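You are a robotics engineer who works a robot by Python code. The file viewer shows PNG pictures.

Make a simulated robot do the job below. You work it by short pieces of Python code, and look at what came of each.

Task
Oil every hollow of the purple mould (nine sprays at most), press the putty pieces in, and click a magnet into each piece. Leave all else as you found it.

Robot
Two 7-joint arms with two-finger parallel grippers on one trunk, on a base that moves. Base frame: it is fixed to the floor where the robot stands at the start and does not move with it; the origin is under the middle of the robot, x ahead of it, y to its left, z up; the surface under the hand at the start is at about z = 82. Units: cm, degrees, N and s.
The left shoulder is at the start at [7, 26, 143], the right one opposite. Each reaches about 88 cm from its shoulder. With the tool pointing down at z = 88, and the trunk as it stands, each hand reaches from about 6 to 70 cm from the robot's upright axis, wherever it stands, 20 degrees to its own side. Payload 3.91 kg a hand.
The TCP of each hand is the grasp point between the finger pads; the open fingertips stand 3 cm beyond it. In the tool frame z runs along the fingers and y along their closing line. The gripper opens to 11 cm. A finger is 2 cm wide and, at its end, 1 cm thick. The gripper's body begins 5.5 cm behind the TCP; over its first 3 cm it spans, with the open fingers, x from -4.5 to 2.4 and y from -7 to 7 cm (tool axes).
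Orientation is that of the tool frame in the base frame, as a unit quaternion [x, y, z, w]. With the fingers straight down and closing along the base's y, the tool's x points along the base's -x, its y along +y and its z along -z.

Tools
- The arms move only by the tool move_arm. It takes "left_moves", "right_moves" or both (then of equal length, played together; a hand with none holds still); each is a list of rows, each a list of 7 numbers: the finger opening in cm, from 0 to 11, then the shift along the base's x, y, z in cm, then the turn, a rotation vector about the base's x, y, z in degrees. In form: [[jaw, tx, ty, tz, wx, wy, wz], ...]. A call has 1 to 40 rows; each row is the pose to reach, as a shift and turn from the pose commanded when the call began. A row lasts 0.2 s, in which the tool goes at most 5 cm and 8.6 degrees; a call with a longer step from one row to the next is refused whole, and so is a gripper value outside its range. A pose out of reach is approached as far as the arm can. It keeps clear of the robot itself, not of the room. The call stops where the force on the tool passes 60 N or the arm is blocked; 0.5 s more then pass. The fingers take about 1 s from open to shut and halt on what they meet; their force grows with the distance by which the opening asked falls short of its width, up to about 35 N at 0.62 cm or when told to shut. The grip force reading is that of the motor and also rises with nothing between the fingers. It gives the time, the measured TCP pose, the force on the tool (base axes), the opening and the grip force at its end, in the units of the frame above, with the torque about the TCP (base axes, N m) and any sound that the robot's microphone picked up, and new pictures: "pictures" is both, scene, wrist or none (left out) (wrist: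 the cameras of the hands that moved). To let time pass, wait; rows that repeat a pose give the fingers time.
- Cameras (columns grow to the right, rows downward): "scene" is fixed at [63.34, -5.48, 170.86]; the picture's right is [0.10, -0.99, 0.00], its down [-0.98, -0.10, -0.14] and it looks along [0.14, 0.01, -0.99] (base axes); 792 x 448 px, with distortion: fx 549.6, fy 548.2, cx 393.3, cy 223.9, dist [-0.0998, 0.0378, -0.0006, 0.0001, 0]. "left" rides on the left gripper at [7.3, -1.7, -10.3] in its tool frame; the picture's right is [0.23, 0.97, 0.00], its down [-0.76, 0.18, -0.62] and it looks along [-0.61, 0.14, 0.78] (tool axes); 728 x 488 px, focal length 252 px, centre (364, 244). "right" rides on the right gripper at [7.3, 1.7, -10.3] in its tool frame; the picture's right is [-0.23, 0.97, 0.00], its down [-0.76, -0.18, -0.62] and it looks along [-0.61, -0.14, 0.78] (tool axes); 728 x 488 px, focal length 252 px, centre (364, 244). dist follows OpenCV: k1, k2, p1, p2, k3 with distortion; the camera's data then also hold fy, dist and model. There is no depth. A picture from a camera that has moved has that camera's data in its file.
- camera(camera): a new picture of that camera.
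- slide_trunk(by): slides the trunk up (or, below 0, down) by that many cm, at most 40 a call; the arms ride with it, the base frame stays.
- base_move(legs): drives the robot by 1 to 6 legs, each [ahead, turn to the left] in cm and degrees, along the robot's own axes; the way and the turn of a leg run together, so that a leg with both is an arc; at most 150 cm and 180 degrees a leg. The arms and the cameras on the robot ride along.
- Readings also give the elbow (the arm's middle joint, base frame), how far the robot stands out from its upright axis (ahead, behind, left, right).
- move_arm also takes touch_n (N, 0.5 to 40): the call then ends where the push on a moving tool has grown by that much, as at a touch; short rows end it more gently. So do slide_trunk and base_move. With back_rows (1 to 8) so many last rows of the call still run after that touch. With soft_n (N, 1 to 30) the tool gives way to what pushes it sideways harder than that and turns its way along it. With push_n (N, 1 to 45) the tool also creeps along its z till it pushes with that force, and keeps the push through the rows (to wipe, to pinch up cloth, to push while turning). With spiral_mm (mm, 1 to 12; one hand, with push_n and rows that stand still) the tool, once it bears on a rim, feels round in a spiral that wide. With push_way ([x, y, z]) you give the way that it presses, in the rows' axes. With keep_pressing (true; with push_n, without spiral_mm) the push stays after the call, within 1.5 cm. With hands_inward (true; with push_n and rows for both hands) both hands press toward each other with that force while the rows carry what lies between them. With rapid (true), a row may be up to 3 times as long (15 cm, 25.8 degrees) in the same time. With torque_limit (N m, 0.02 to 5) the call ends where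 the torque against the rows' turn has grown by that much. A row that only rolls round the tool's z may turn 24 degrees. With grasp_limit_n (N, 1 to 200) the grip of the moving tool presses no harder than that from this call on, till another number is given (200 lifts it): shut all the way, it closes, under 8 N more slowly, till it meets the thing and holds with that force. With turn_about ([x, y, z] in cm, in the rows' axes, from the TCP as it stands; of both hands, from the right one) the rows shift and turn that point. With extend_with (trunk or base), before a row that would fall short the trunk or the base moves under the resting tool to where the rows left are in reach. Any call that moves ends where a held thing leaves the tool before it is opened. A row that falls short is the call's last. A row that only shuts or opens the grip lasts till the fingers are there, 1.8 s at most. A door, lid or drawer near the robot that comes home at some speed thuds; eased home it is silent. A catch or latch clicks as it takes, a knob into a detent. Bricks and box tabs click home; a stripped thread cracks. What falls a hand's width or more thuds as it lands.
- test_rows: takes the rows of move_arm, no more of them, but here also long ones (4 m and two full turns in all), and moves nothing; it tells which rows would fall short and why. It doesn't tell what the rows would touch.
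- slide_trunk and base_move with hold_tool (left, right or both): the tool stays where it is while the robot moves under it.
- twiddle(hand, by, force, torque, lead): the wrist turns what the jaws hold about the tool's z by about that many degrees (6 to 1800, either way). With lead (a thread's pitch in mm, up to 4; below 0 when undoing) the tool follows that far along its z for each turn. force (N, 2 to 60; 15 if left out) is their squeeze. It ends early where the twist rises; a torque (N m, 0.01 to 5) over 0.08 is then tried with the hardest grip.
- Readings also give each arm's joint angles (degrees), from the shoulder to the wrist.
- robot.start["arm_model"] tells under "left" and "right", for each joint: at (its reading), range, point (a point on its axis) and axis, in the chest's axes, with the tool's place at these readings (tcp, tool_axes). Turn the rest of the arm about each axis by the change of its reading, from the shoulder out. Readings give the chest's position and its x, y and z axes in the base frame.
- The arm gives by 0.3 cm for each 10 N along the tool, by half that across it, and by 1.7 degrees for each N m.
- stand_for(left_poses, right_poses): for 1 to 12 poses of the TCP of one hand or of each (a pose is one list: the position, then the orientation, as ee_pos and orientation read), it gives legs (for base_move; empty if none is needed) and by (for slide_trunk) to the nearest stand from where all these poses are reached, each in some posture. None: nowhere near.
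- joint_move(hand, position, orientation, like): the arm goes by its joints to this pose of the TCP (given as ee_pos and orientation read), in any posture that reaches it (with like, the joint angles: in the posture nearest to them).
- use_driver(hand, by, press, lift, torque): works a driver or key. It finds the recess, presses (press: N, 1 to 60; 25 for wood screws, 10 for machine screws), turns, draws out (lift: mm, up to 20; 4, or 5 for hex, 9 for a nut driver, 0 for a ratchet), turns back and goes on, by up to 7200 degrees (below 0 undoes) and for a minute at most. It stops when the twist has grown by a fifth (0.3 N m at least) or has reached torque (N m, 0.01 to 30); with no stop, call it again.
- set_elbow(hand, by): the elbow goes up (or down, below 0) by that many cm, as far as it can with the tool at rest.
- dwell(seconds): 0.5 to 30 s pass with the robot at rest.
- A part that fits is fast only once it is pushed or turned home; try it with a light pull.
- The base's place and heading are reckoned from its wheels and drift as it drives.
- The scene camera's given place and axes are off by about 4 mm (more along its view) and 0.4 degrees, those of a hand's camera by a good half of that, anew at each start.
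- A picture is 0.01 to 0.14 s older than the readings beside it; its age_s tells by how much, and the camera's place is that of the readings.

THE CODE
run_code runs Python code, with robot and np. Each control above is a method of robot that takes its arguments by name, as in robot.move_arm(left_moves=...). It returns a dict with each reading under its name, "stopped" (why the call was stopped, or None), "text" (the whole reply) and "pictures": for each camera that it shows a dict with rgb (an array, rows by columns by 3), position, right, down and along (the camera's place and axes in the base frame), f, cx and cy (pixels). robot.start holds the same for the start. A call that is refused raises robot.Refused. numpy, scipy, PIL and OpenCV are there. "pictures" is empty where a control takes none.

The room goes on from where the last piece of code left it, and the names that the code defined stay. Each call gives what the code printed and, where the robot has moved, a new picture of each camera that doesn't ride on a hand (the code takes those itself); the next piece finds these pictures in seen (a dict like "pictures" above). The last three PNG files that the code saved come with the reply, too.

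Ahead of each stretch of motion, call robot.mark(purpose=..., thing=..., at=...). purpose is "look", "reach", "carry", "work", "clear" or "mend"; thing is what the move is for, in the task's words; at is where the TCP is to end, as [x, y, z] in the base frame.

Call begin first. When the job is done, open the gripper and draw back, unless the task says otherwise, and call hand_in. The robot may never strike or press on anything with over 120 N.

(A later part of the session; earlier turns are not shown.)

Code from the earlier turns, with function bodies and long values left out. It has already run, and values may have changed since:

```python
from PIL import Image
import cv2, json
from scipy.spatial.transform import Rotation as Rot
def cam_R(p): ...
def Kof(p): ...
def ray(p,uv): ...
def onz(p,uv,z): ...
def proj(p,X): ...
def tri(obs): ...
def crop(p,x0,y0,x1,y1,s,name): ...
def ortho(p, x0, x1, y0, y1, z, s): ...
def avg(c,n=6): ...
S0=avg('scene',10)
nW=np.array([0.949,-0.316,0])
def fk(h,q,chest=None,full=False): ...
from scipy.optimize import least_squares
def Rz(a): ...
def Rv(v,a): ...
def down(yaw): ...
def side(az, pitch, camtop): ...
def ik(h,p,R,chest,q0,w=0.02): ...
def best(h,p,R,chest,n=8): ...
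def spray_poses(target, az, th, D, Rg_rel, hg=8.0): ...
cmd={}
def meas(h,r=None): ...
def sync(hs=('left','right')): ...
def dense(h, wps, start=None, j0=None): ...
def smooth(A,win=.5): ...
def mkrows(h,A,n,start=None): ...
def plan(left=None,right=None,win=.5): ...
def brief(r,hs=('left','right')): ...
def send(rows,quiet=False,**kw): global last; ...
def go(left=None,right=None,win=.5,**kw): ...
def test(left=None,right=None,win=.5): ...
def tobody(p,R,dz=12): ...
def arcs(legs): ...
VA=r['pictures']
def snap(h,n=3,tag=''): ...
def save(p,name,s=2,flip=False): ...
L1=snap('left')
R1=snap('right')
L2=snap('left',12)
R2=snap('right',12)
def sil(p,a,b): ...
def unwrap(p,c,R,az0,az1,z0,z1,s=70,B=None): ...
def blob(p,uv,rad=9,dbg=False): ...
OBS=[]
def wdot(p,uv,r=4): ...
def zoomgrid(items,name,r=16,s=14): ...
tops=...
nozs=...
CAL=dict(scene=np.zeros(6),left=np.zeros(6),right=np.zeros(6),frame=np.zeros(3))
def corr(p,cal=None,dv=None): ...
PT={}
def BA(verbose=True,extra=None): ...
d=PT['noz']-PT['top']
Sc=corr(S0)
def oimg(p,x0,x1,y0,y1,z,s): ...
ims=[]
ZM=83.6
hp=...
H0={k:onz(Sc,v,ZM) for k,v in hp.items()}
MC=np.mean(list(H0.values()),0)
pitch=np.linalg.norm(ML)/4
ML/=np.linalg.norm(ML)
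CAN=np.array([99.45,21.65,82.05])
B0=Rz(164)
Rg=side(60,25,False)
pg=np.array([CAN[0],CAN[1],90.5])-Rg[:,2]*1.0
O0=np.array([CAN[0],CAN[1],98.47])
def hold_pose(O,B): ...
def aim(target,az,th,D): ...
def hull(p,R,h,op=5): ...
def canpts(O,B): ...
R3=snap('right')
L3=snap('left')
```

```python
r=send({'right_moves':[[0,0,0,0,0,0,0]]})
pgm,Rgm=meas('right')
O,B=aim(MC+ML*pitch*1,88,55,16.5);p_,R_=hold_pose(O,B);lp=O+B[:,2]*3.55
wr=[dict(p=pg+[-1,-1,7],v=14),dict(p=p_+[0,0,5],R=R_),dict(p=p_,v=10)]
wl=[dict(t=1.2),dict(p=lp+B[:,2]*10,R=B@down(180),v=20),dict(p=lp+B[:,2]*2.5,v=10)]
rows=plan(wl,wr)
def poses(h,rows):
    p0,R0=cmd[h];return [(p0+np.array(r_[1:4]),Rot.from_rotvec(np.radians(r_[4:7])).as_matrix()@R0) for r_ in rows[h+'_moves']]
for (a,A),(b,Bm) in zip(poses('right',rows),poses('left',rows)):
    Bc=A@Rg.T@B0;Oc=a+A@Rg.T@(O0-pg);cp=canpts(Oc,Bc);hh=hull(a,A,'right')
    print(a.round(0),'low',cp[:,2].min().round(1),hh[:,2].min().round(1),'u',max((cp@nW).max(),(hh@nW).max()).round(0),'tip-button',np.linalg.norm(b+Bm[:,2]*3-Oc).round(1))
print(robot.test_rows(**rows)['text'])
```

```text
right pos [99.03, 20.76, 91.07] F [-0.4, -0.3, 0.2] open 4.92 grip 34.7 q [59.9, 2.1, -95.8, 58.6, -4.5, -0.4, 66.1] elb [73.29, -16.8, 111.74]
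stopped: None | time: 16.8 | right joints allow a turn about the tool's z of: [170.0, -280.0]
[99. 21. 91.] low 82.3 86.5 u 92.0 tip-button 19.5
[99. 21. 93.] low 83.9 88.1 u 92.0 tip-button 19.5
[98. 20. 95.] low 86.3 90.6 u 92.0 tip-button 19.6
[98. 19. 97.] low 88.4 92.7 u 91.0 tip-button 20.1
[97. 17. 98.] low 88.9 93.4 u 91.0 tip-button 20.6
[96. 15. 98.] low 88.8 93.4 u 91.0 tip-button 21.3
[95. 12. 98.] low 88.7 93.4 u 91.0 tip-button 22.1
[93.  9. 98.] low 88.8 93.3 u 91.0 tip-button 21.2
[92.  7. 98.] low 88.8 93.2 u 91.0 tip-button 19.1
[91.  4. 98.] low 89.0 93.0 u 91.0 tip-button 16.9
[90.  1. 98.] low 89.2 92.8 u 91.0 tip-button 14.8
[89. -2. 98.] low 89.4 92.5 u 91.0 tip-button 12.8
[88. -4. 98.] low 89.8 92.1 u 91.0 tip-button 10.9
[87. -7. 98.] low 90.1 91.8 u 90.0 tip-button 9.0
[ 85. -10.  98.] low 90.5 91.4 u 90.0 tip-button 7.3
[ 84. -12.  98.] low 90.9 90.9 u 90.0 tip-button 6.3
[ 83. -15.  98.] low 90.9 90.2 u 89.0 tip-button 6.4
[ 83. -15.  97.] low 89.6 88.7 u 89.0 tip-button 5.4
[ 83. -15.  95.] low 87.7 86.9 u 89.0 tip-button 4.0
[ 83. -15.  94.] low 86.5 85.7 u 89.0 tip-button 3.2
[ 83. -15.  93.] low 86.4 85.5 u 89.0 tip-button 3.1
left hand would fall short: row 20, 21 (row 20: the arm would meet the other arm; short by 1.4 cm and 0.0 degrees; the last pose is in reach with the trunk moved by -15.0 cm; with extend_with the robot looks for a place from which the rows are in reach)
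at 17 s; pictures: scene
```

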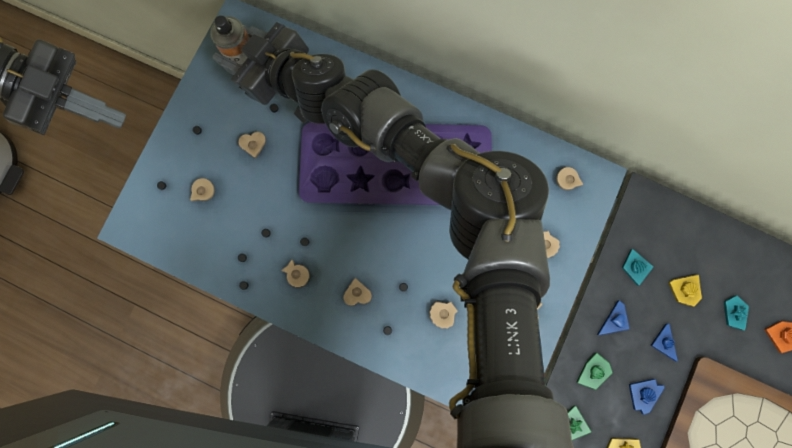

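```python
for name,Rl_ in [('axial',B@down(180)),('roll90',B@down(90)),('lean+y20',B@Rv([1,0,0],-20)@down(180)),('lean-y20',B@Rv([1,0,0],20)@down(180)),('leanx-30',B@Rv([0,1,0],-30)@down(180)),('leanx+20',B@Rv([0,1,0],20)@down(180))]:
    tip=O+B[:,2]*.55;l2=tip-Rl_[:,2]*3
    n=21
    rows=plan([dict(t=1.2),dict(p=l2+B[:,2]*10,R=Rl_,v=20),dict(p=l2+B[:,2]*4,v=10)],wr)
    rl=rows['left_moves'][-1];n=len(rows['left_moves'])
    for k in range(1,7):
        rows['left_moves'].append([0,*(np.array(rl[1:4])-B[:,2]*k),*rl[4:]]);rows['right_moves'].append(rows['right_moves'][-1])
    print(name,n,Rl_[:,2].round(2),robot.test_rows(**rows)['text'])
```

```text
axial 20 [-0.03 -0.82 -0.57] left hand would fall short: row 21, 22, 23, 24, 25, 26 (row 21: the arm would meet the other arm; short by 1.0 cm and 0.0 degrees; the last pose is in reach with the trunk moved by -15.0 cm; with extend_with the robot looks for a place from which the rows are in reach)
roll90 23 [-0.03 -0.82 -0.57] left hand would fall short: row 26, 27, 28, 29 (row 26: the arm would meet the other arm; short by 1.1 cm and 0.0 degrees; the last pose is in reach with the trunk moved by -15.0 cm; with extend_with the robot looks for a place from which the rows are in reach)
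lean+y20 20 [ 0.31 -0.78 -0.54] left hand would fall short: row 18, 19, 20, 21, 22, 23, 24, 25, 26 (row 18: the arm would meet the other arm; short by 1.9 cm and 0.0 degrees; the last pose is in reach with the trunk moved by 10.0 cm; with extend_with the robot looks for a place from which the rows are in reach)
lean-y20 20 [-0.37 -0.76 -0.54] every row is in reach
leanx-30 21 [-0.01 -0.42 -0.91] left hand would fall short: row 22, 23, 24, 25, 26, 27 (row 22: the arm would meet the other arm; short by 0.8 cm and 0.0 degrees; the last pose is in reach with the trunk moved by -15.0 cm; with extend_with the robot looks for a place from which the rows are in reach)
leanx+20 20 [-0.03 -0.97 -0.26] left hand would fall short: row 22, 23, 24, 25, 26 (row 22: the arm would meet the other arm; short by 1.1 cm and 0.0 degrees; the last pose is in reach with the trunk moved by 10.0 cm; with extend_with the robot looks for a place from which the rows are in reach)
at 17 s; pictures: scene
```

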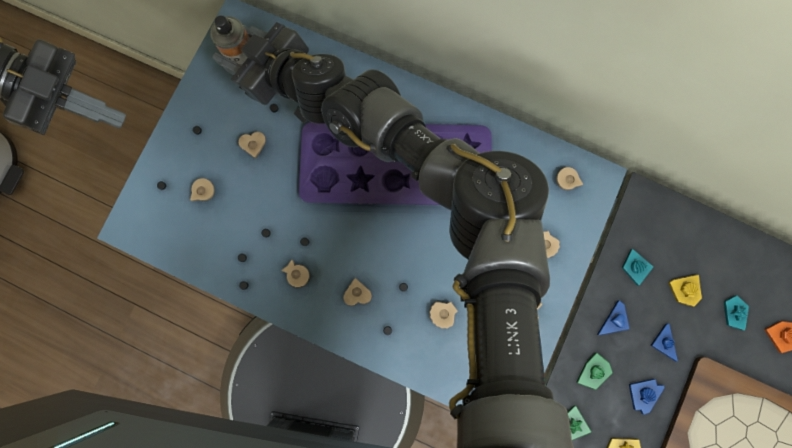

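```python
def trypress(Rl_,wr,O,B):
    tip=O+B[:,2]*.55;l2=tip-Rl_[:,2]*3
    rows=plan([dict(t=1.2),dict(p=l2+B[:,2]*10,R=Rl_,v=20),dict(p=l2+B[:,2]*2,v=10)],wr)
    rl=rows['left_moves'][-1];n=len(rows['left_moves']);r2={k:list(v) for k,v in rows.items()}
    for k in range(1,5):
        r2['left_moves'].append([0,*(np.array(rl[1:4])-B[:,2]*k),*rl[4:]]);r2['right_moves'].append(rows['right_moves'][-1])
    return rows,n,robot.test_rows(**r2)['text']
for lean in (8,12,15,18):
    rows,n,t=trypress(B@Rv([1,0,0],lean)@down(180),wr,O,B);print(lean,n,t[:150])
for lean in (0,8,12):
    rows,n,t=trypress(B@Rv([1,0,0],lean)@down(135),wr,O,B);print('r135',lean,n,t[:150])
```

```text
8 21 left hand would fall short: row 23, 24 (row 23: the arm would meet the other arm; short by 1.0 cm and 0.0 degrees; the last pose is in reach with the 
12 21 every row is in reach
15 21 every row is in reach
18 21 every row is in reach
r135 0 21 left hand would fall short: row 23, 24 (row 23: the arm would meet the other arm; short by 0.6 cm and 0.0 degrees; the last pose is in reach with the 
r135 8 21 every row is in reach
r135 12 21 every row is in reach
at 17 s; pictures: scene
```

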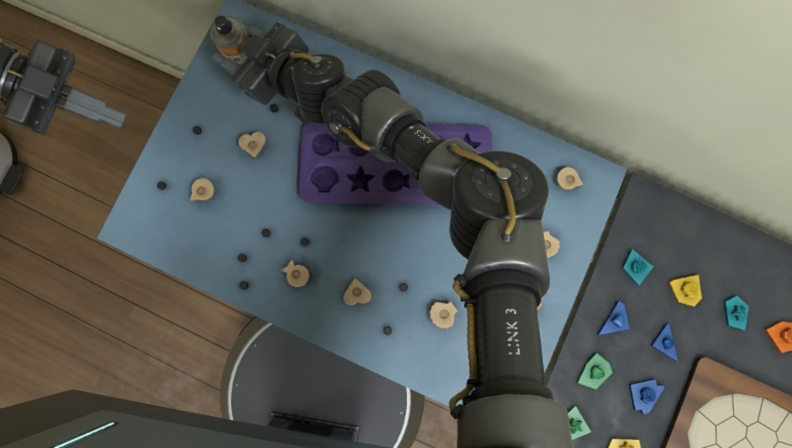

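```python
Rlean=Rv([1,0,0],12)@down(180)
rows,n,t=trypress(B@Rlean,wr,O,B);print(t)
robot.mark(purpose='carry',thing='oil can',at=list(map(float,p_)))
r=send(rows)
L4=snap('left',5,'pre1');R4=snap('right',5,'pre1');S4=avg('scene',8);S4['hand']='scene';S4['old']=True
save(L4,'l.png');save(R4,'r.png')
print('expected',proj(corr(L4),O+B[:,2]*.51),proj(corr(L4),O+B[:,0]*.9))
```

```text
every row is in reach
left pos [84.99, -4.84, 100.82] F [0.4, 0.2, 0.7] open 0.0 grip 23.7 q [65.4, 10.0, -75.0, 79.2, -52.0, 11.2, 56.5] elb [79.05, 36.76, 116.13]
right pos [83.14, -15.22, 93.3] F [0.2, -0.1, -1.6] open 4.92 grip 34.8 q [-3.3, 1.2, -39.2, 103.8, 66.3, -7.0, -62.9] elb [41.16, -15.2, 92.72]
stopped: None | time: 22.8 | left joints allow a turn about the tool's z of: [270.0, -130.0] | right joints allow a turn about the tool's z of: [130.0, -110.0]
expected [366.87314647 193.55938211] [371.49398212 178.49497711]
at 23 s; pictures: scene, l.png, r.png
```

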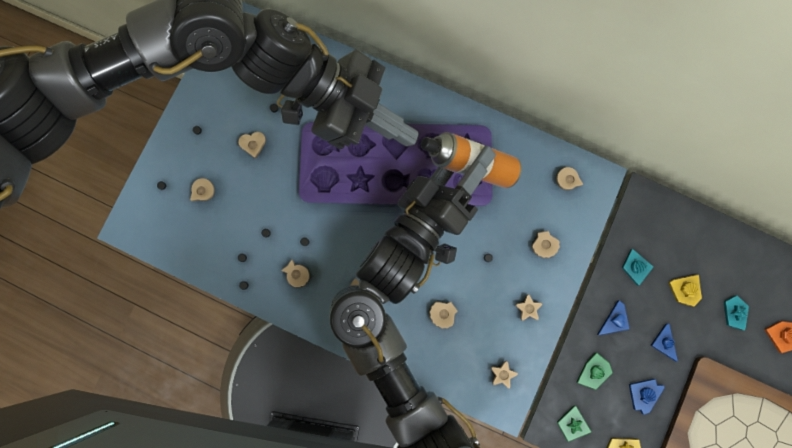

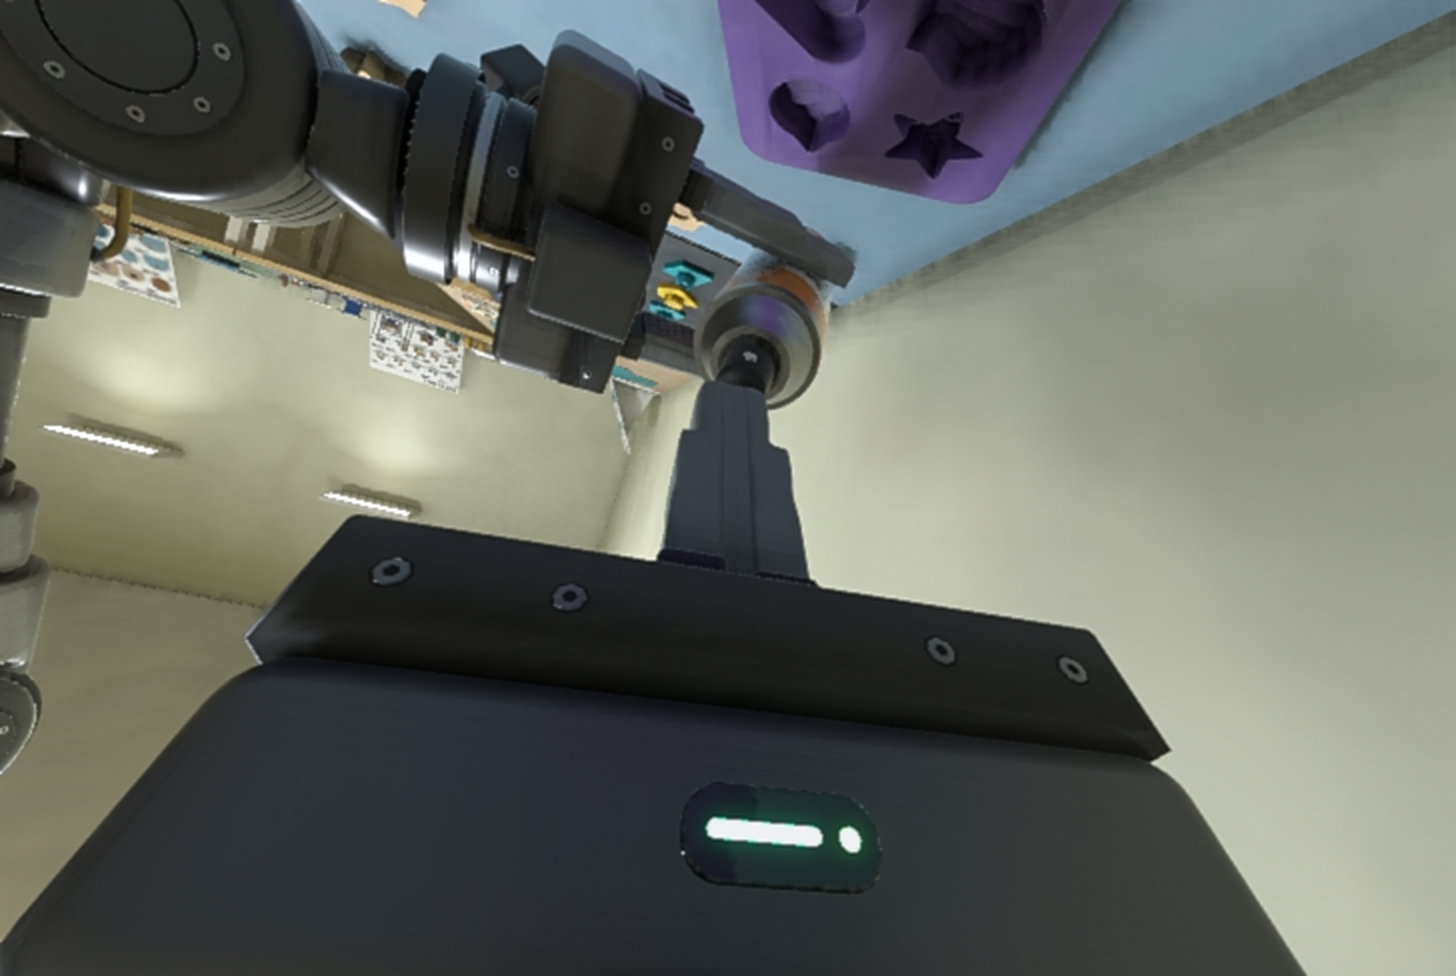

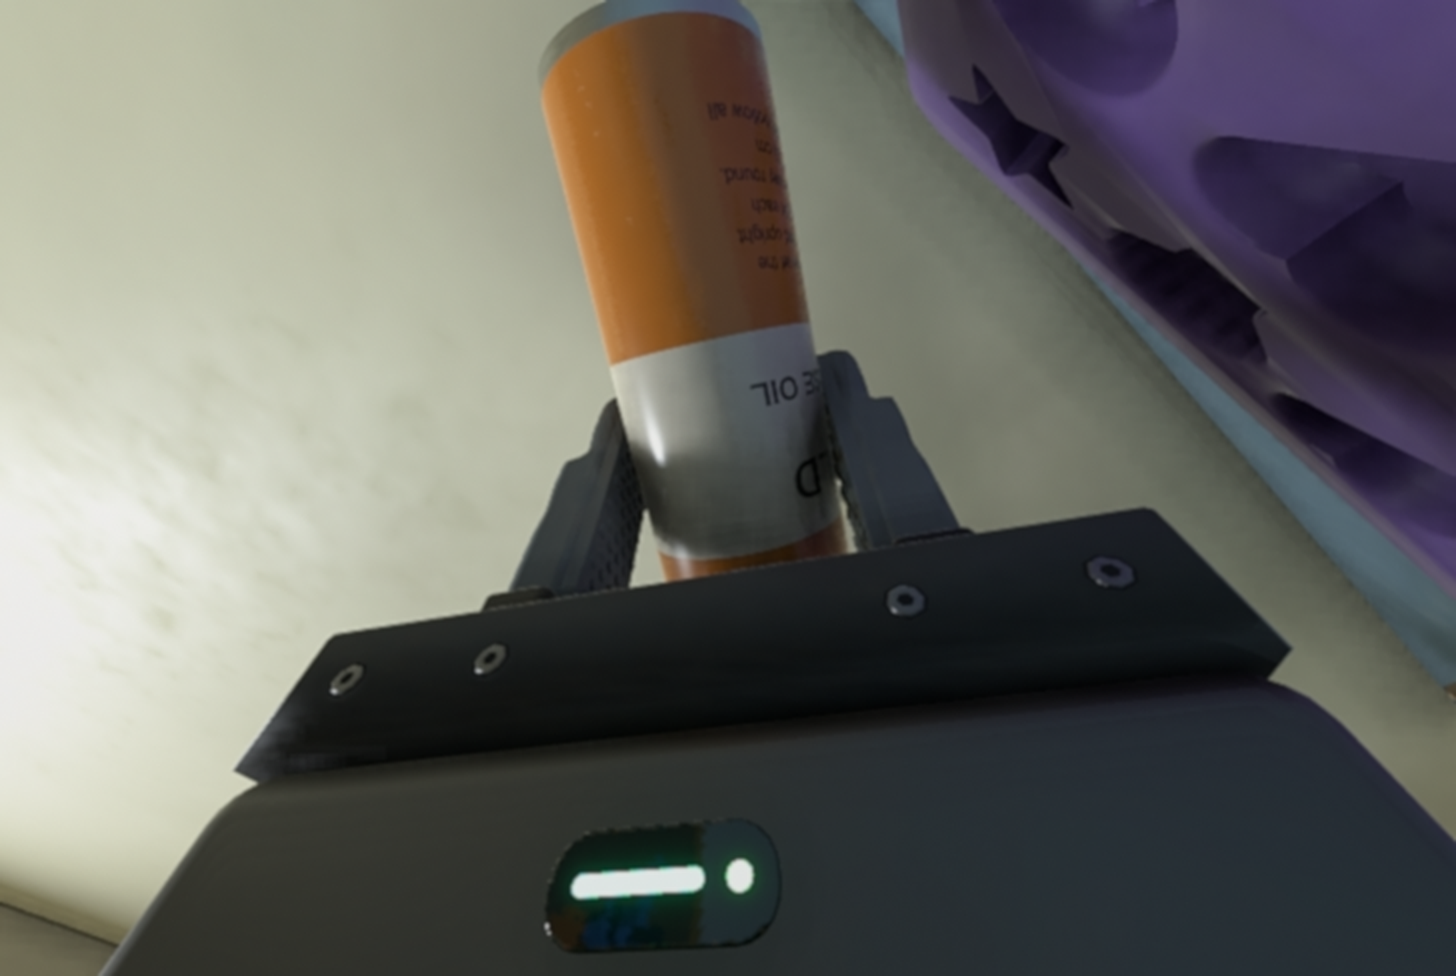

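```python
def press_button(B,depth=4.0,touch=16,pictures='both'):
    a=-B[:,2];ds=list(np.arange(.5,depth+.01,.5))+[depth-2.0,depth-3.0]
    rows={'left_moves':[[0,*map(float,a*d),0,0,0] for d in ds]}
    r=send(rows,touch_n=touch,back_rows=2,pictures=pictures);print(r['text']);return r
lp0=cmd['left']
robot.mark(purpose='work',thing='button of the oil can (spray 1)',at=list(map(float,cmd['left'][0]-B[:,2]*2.4)))
r=press_button(B)
PS1=r['pictures'];print('moved',(cmd['left'][0]-lp0[0])@B)
S5=avg('scene',8);S5['hand']='scene';S5['old']=True;L5=snap('left',5,'post1');R5=snap('right',5,'post1')
def mcrop(p,s=6): return np.array(Image.fromarray(p['rgb']).crop((270,100,520,225)).resize((250*s,125*s),Image.BICUBIC))
Image.fromarray(np.vstack([mcrop(S4,5),mcrop(S5,5)])).save('a.png');Image.fromarray(mcrop(PS1['scene'],5)).save('b.png');save(R5,'r.png')
```

```text
left pos [84.85, -4.44, 100.94] F [0.0, -0.3, 0.2] open 0.0 grip 24.0 q [65.0, 10.7, -74.3, 80.4, -52.5, 10.5, 56.7] elb [78.93, 37.13, 115.79]
stopped: None | time: 25.9 | left joints allow a turn about the tool's z of: [270.0, -130.0] | a touch in row 8; it went on from row 9 | heard: click
time: 25.9
left_ee_pos: [84.85, -4.44, 100.94]
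left_orientation: [0.667, 0.578, -0.395, 0.254]
left_wrist_force: [0.0, -0.3, 0.2]
left_moment: [-0.02, -0.02, 0.02]
left_opening: 0.0
left_gripper_force: 24.0
left_joint angles: [65.0, 10.7, -74.3, 80.4, -52.5, 10.5, 56.7]
left_elbow: [78.93, 37.13, 115.79]
right_ee_pos: [83.06, -15.84, 92.93]
right_orientation: [-0.14, 0.72, -0.455, 0.505]
right_wrist_force: [1.0, -0.5, -1.9]
right_moment: [-0.01, 0.02, -0.01]
right_opening: 4.92
right_gripper_force: 34.9
right_joint angles: [-3.3, 1.1, -38.6, 103.5, 66.6, -7.4, -63.0]
right_elbow: [41.16, -15.2, 92.72]
left joints allow a turn about the tool's z of: [270.0, -130.0]
a touch in row 8; it went on from row 9
trunk travel left (down, up): [-81.9, 12.1]
robot x, y, heading: [35.59, 10.23, -3.6]
stands out: [59.6, 28.4, 37.5, 33.1]
chest position: [35.47, 9.87, 130.94]
chest axes: [[0.9978, -0.0663, -0.0003], [0.0663, 0.9978, 0.0004], [0.0003, -0.0004, 1.0]]
heard: click
moved [ 6.16127636e-16  5.61429119e-15 -1.00000000e+00]
at 26 s; pictures: scene, a.png, b.png, r.png
```

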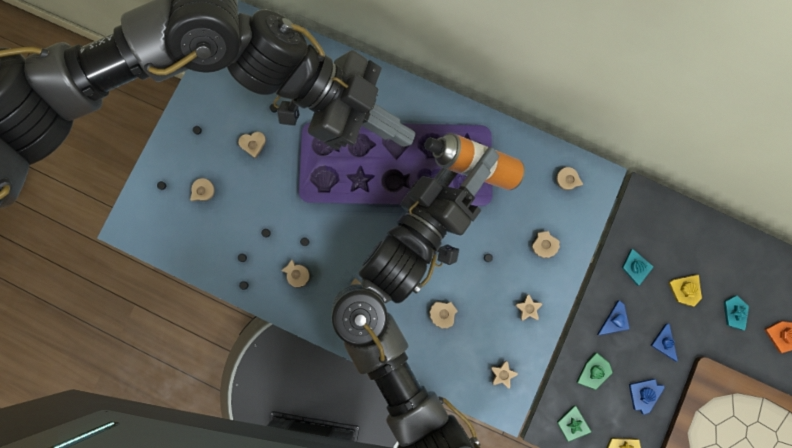

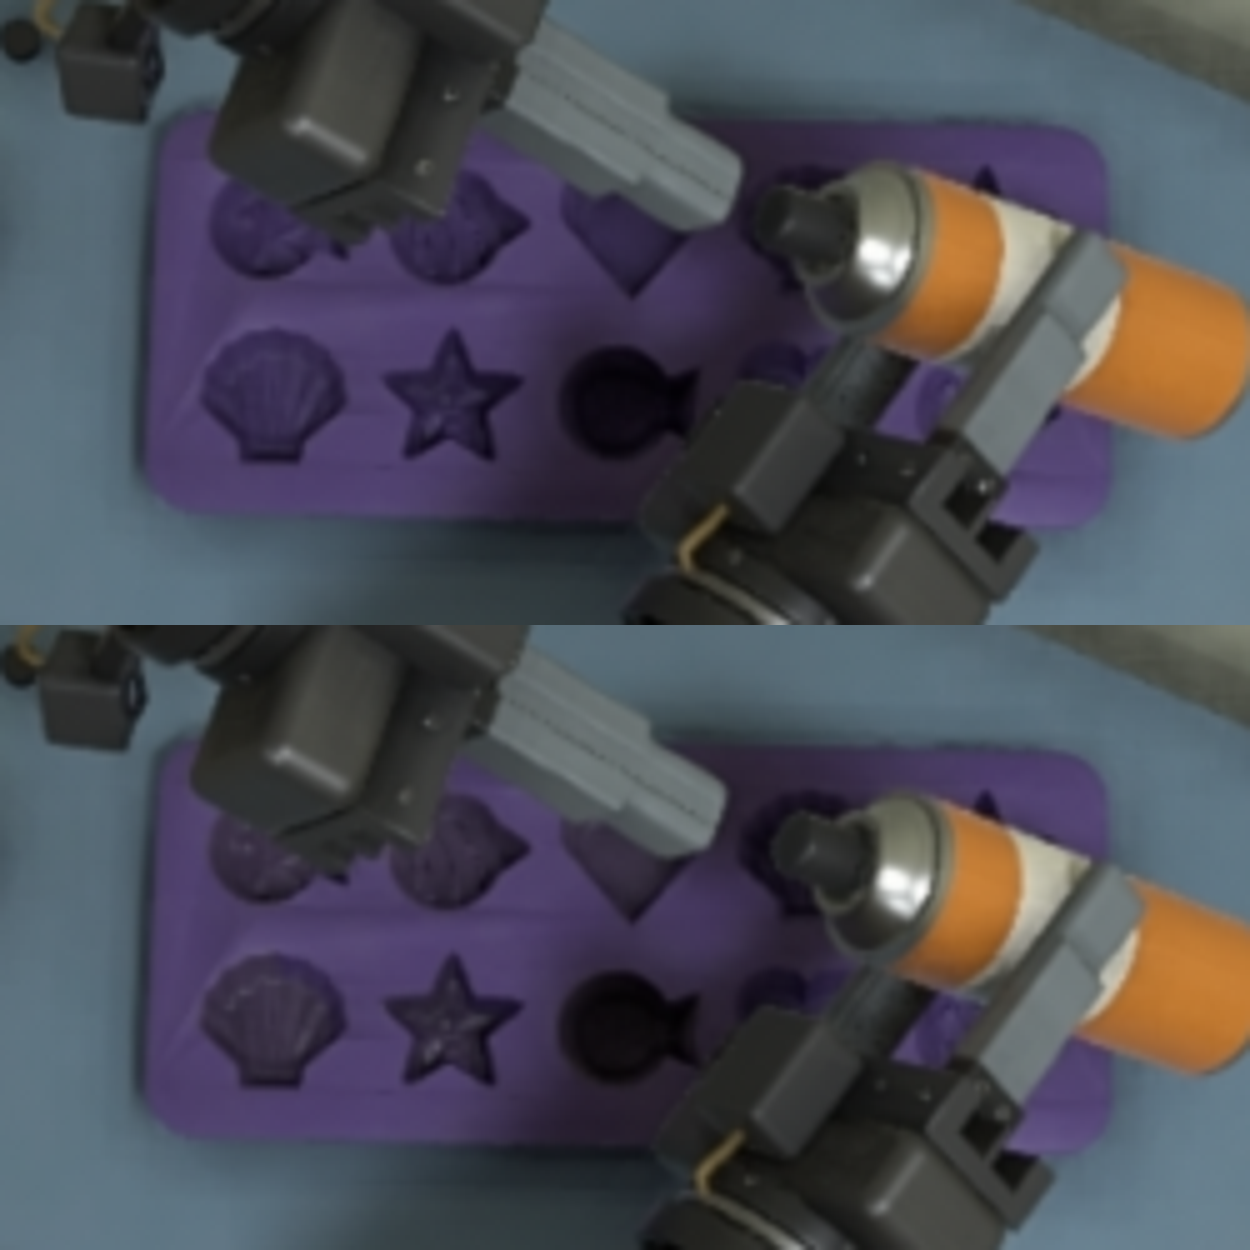

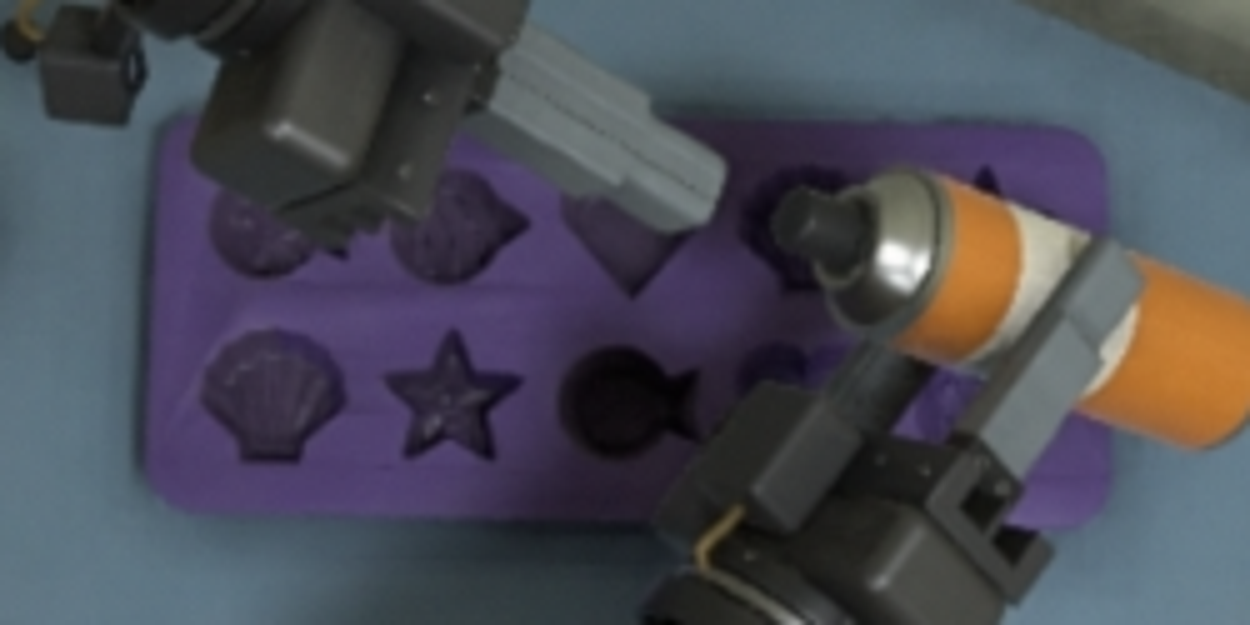

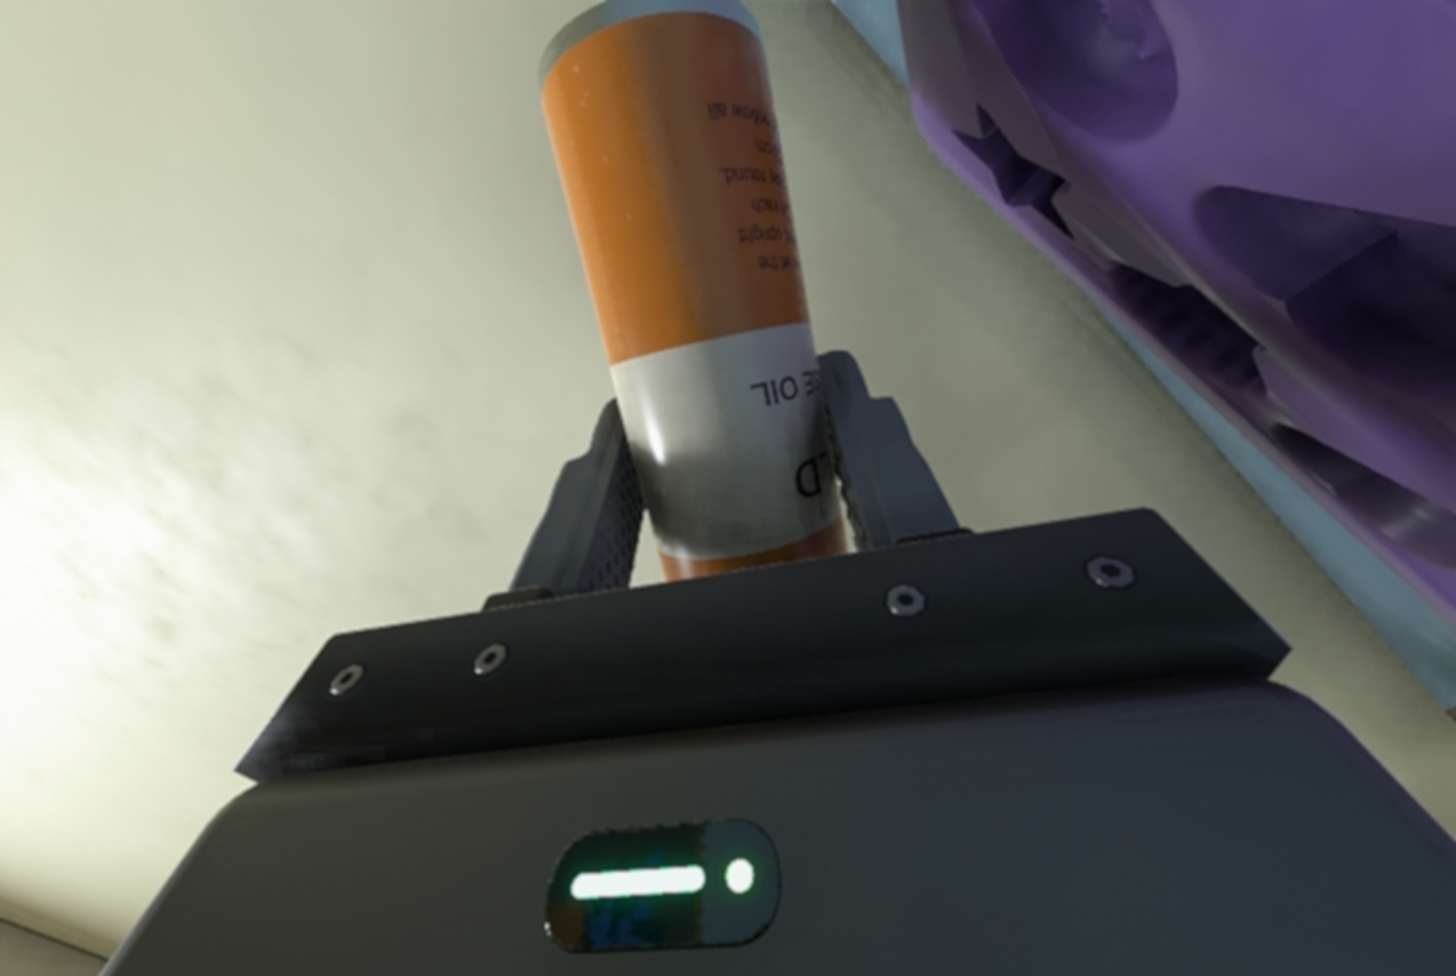

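```python
sync()
def lin(p): return (p['rgb'].astype(float)/255)**2.2
def ratio(p):
    a=cv2.GaussianBlur(lin(p),(0,0),.7)+1e-4;return np.log((a[...,0]+a[...,1])/a[...,2])
S5=avg('scene',24);S5['hand']='scene';S5['old']=True
def hm(d,lo,hi): return cv2.applyColorMap(np.clip((d-lo)/(hi-lo)*255,0,255).astype(np.uint8),cv2.COLORMAP_TURBO)[...,::-1]
def mc(a,s=6): return cv2.resize(a[115:212,292:500],None,fx=s,fy=s,interpolation=cv2.INTER_CUBIC)
Image.fromarray(np.vstack([hm(mc(ratio(S5)-ratio(S4)),-.1,.5),hm(mc(ratio(S5)),-.6,.2)])).save('a.png')
Image.fromarray(np.vstack([np.clip(mc(S4['rgb']).astype(float)*2.2,0,255),np.clip(mc(S5['rgb']).astype(float)*2.2,0,255)]).astype(np.uint8)).save('b.png')
for k,v in hp.items():
    u,w=int(round(v[0])),int(round(v[1]));f=lambda p:p['rgb'][w-3:w+4,u-3:u+4].reshape(-1,3).mean(0).round(1)
    print(k,f(S0),f(S4),f(S5),(ratio(S5)-ratio(S4))[w-3:w+4,u-3:u+4].mean().round(3))
```

```text
fish1 [60.7 49.3 87.6] [57.4 47.5 81.6] [55.7 50.9 63.5] 0.581
conch1 [62.  50.6 89.1] [55.9 45.7 79.3] [55.1 46.4 66. ] 0.399
heart1 [63.9 52.6 91.8] [49.  39.8 69.9] [56.4 50.2 65.6] 0.521
shell1 [63.7 51.4 92.1] [45.1 46.2 46.1] [46.5 47.7 47.7] -0.008
star1 [57.2 47.  82.8] [187.8 126.2  63.4] [192.2 122.6  52.9] 0.401
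shell2 [62.5 50.9 89.5] [58.4 47.8 84.4] [58.9 50.2 70.5] 0.451
star2 [52.7 43.8 76. ] [46.9 38.8 67.8] [50.4 44.  60.8] 0.447
fish2 [61.9 51.7 86.8] [12.8  8.6 17.6] [14.1 11.  13.8] 0.811
heart2 [61.6 51.4 86.3] [55.7 57.5 56.3] [53.9 54.5 53.9] -0.0
conch2 [61.  50.8 86.1] [103.1 110.4 111.1] [80.3 82.  80.6] 0.093
at 26 s; pictures: a.png, b.png
```

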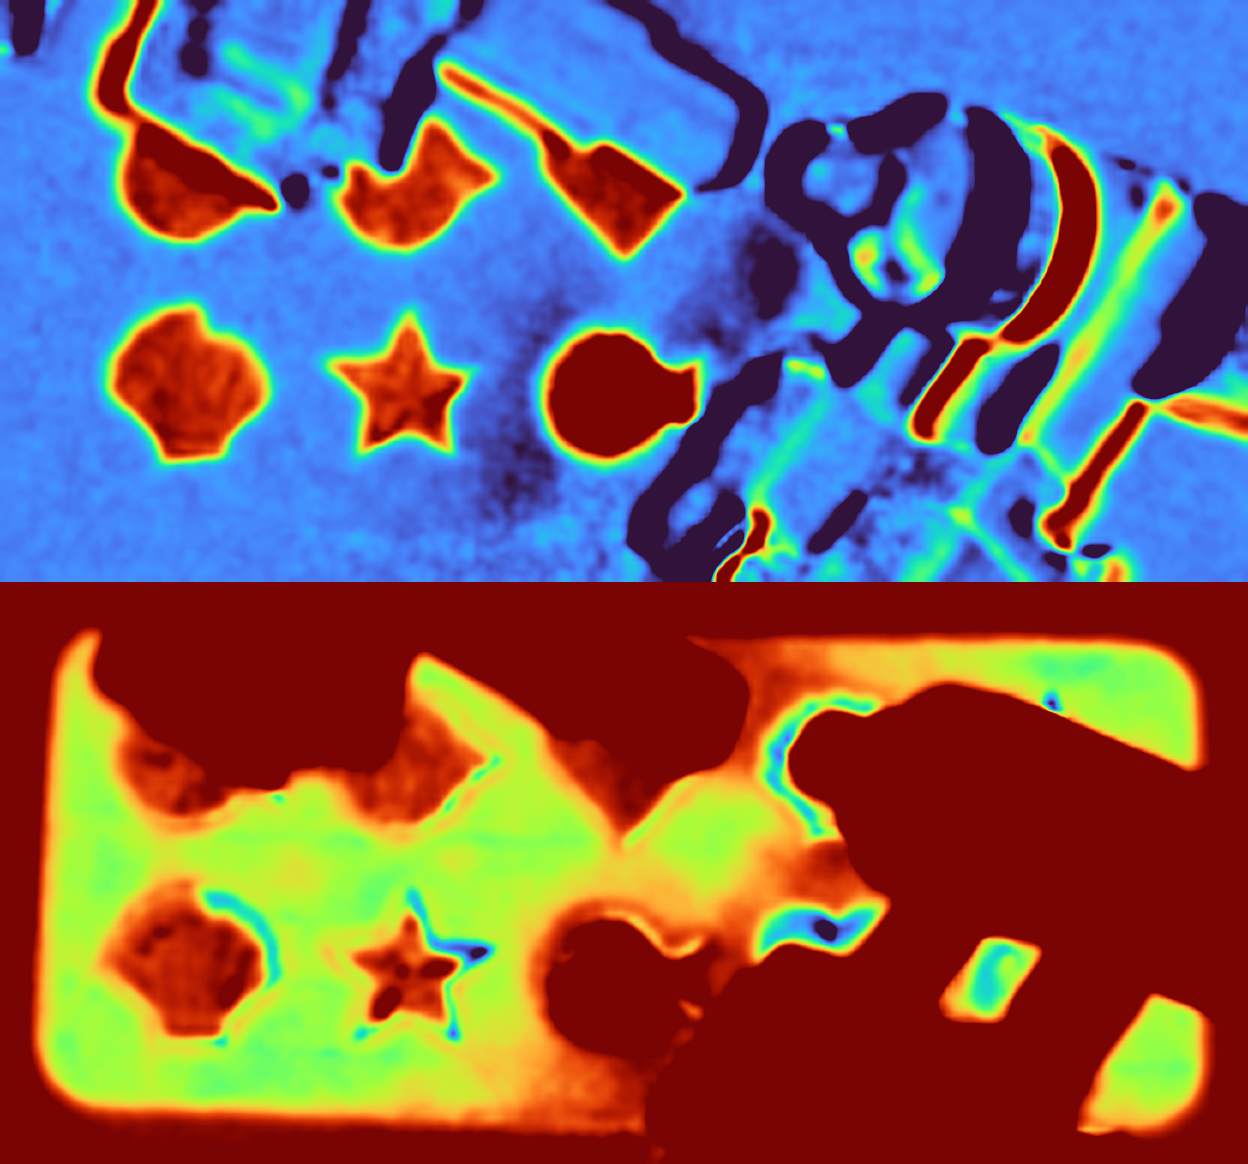

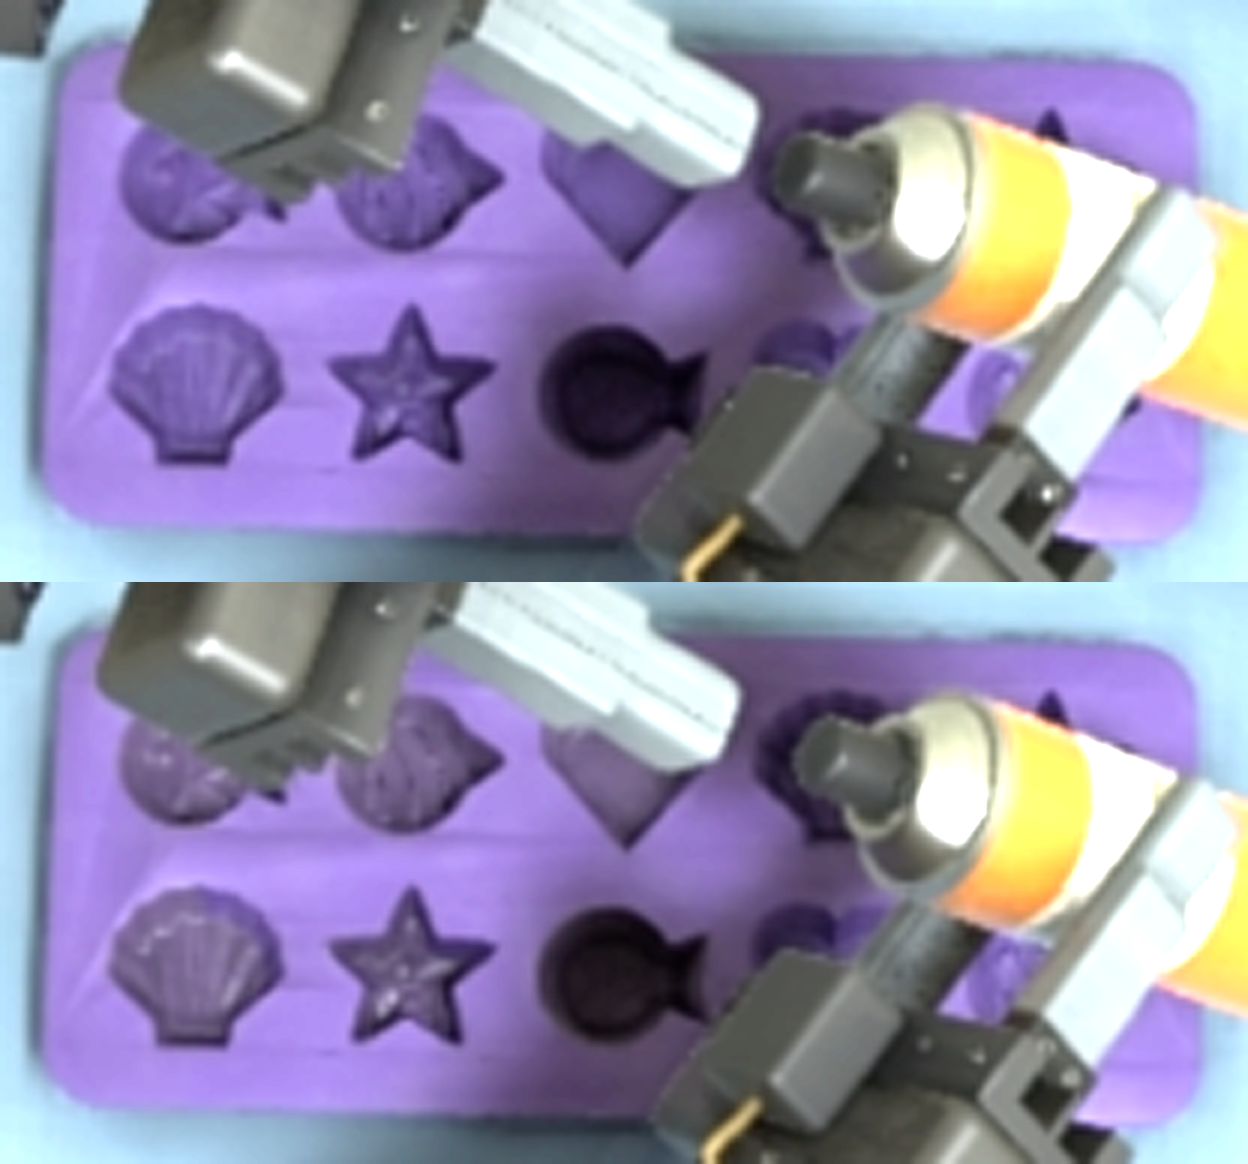

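```python
def up(a,box,s): 
    x0,y0,x1,y1=box;return cv2.resize(a[y0:y1,x0:x1].astype(np.float32),None,fx=s,fy=s,interpolation=cv2.INTER_CUBIC)
def outline_img(img,box,s,col=(255,255,255)):
    g=up(S0['rgb'][...,2].astype(float),box,s);m=(g<104).astype(np.uint8)
    cs,_=cv2.findContours(m,cv2.RETR_LIST,cv2.CHAIN_APPROX_NONE);img=np.ascontiguousarray(img)
    cv2.drawContours(img,[c for c in cs if 150*s*s<cv2.contourArea(c)<900*s*s],-1,col,1);return img
box=(305,126,420,200)
a=outline_img(hm(up(ratio(S5)-ratio(S4),box,12),-.1,.6),box,12);Image.fromarray(a).save('a.png')
a=outline_img(hm(up(ratio(S5),box,12),-.6,.6),box,12);Image.fromarray(a).save('b.png')
a=np.clip(R5['rgb'][100:340,520:728].astype(float)*2.5,0,255).astype(np.uint8);b=np.clip(R4['rgb'][100:340,520:728].astype(float)*2.5,0,255).astype(np.uint8)
Image.fromarray(np.hstack([b,a])).resize((416*3,240*3),Image.BICUBIC).save('c.png')
```

```text
at 26 s; pictures: a.png, b.png, c.png
```

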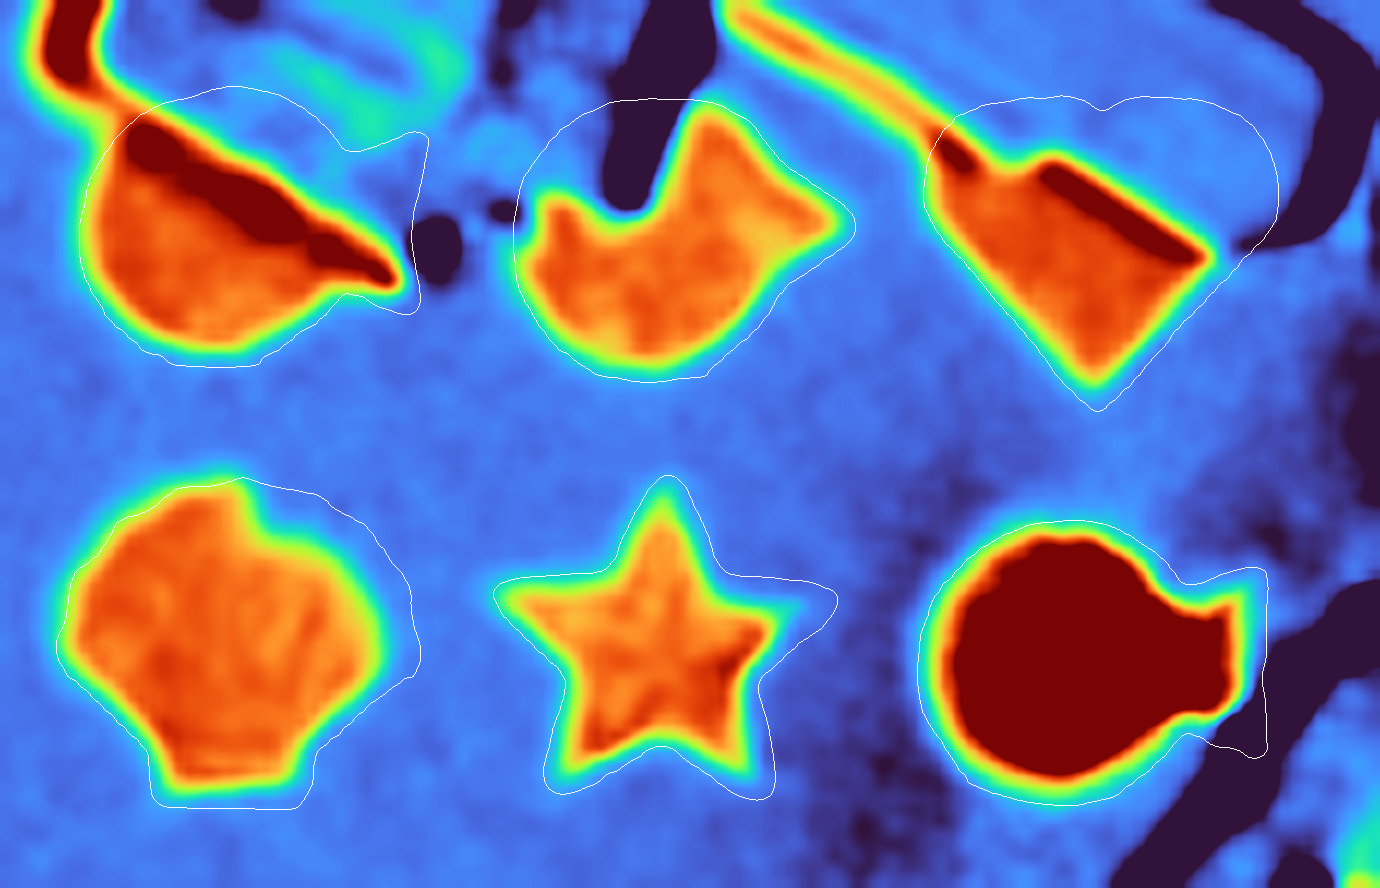

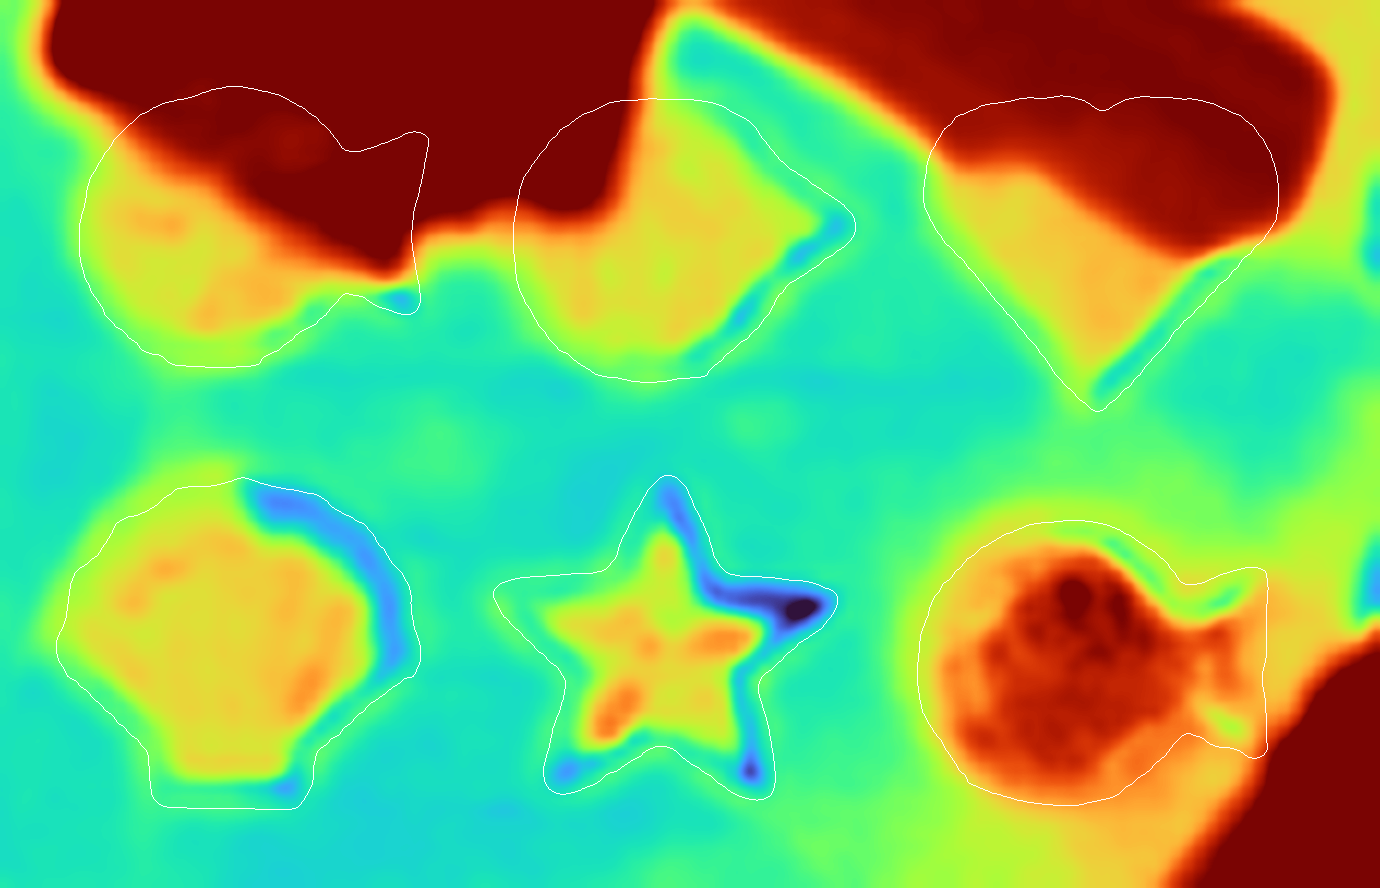

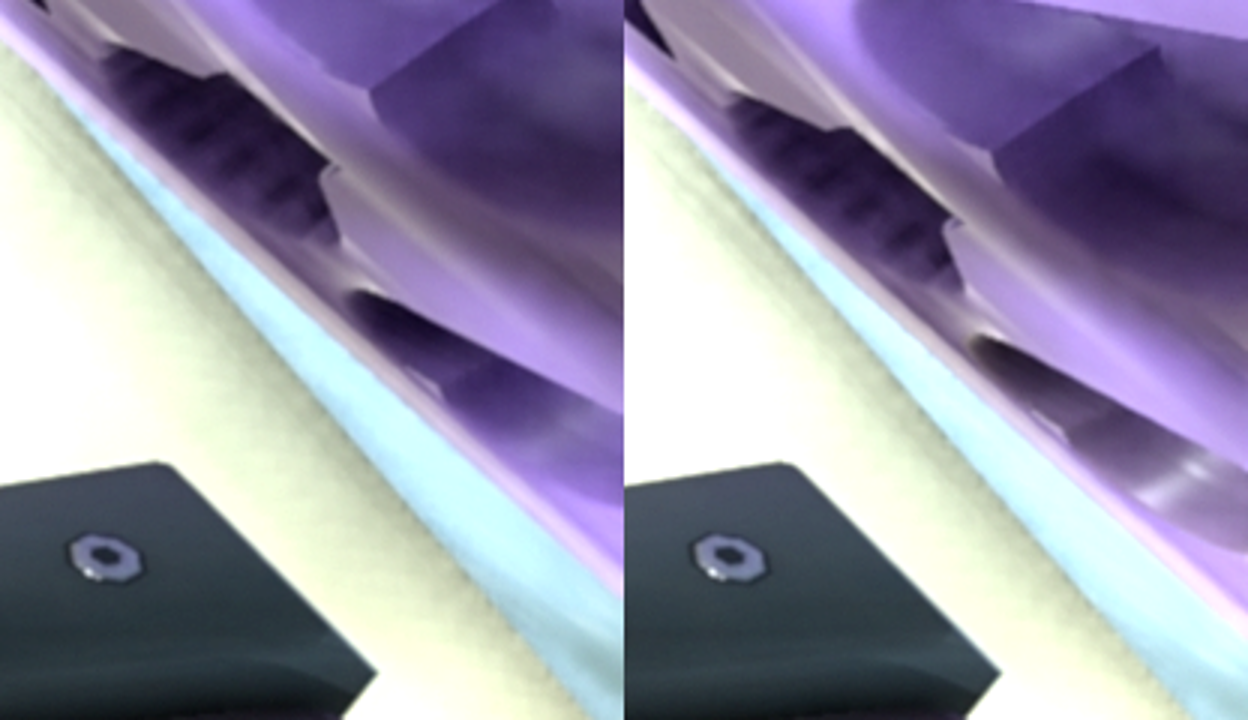

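```python
def press_button(B,h='left',depth=4.0,touch=16):
    a=-B[:,2];ds=list(np.arange(.5,depth+.01,.5))+[depth-2.0,depth-3.0]
    r=send({h+'_moves':[[0,*map(float,a*d),0,0,0] for d in ds]},touch_n=touch,back_rows=2);sync();return r
O,B=aim(MC+ML*pitch*-1.4,86,55,17);p_,R_=hold_pose(O,B);Rl_=B@Rlean;l2=O+B[:,2]*.55-Rl_[:,2]*3
print((hull(p_,R_,'right')@nW).max(),(canpts(O,B)@nW).max(),(hull(l2,Rl_,'left',0)@nW).max(),hull(p_,R_,'right')[:,2].min())
rows=plan([dict(p=l2+B[:,2]*2,R=Rl_,v=14)],[dict(p=p_,R=R_,v=14)])
r2={k:list(v) for k,v in rows.items()};rl=rows['left_moves'][-1]
for k in range(1,5):
    r2['left_moves'].append([0,*(np.array(rl[1:4])-B[:,2]*k),*rl[4:]]);r2['right_moves'].append(rows['right_moves'][-1])
t=robot.test_rows(**r2)['text'];print(t)
if 'every row' in t:
    robot.mark(purpose='carry',thing='oil can',at=list(map(float,p_)))
    r=send(rows)
    L6=snap('left',3,'pre2');R6=snap('right',3,'pre2');S6=avg('scene',16);S6['hand']='scene';S6['old']=True
    save(L6,'l.png');print('expected',proj(corr(L6),O+B[:,0]*.9))
    Image.fromarray(np.vstack([hm(mc(ratio(S6)-ratio(S0)),-.1,.6),hm(mc(ratio(S6)),-.6,.6)])).save('a.png')
```

```text
92.02161686811748 93.6648856209308 93.69552030087176 85.90233898394717
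every row is in reach
left pos [85.66, -18.88, 101.37] F [-0.1, -0.6, -0.1] open 0.0 grip 24.3 q [71.6, -15.3, -80.5, 44.3, -50.1, 20.5, 50.3] elb [77.22, 20.19, 120.11]
right pos [83.75, -29.23, 94.02] F [1.1, -0.9, -2.5] open 4.92 grip 34.9 q [-3.8, 17.0, -29.9, 107.2, 60.2, -17.0, -50.9] elb [40.47, -25.93, 94.33]
stopped: None | time: 28.0 | left joints allow a turn about the tool's z of: [290.0, -120.0] | right joints allow a turn about the tool's z of: [230.0, -120.0]
expected [376.7472902  178.56761821]
at 28 s; pictures: scene, l.png, a.png
```

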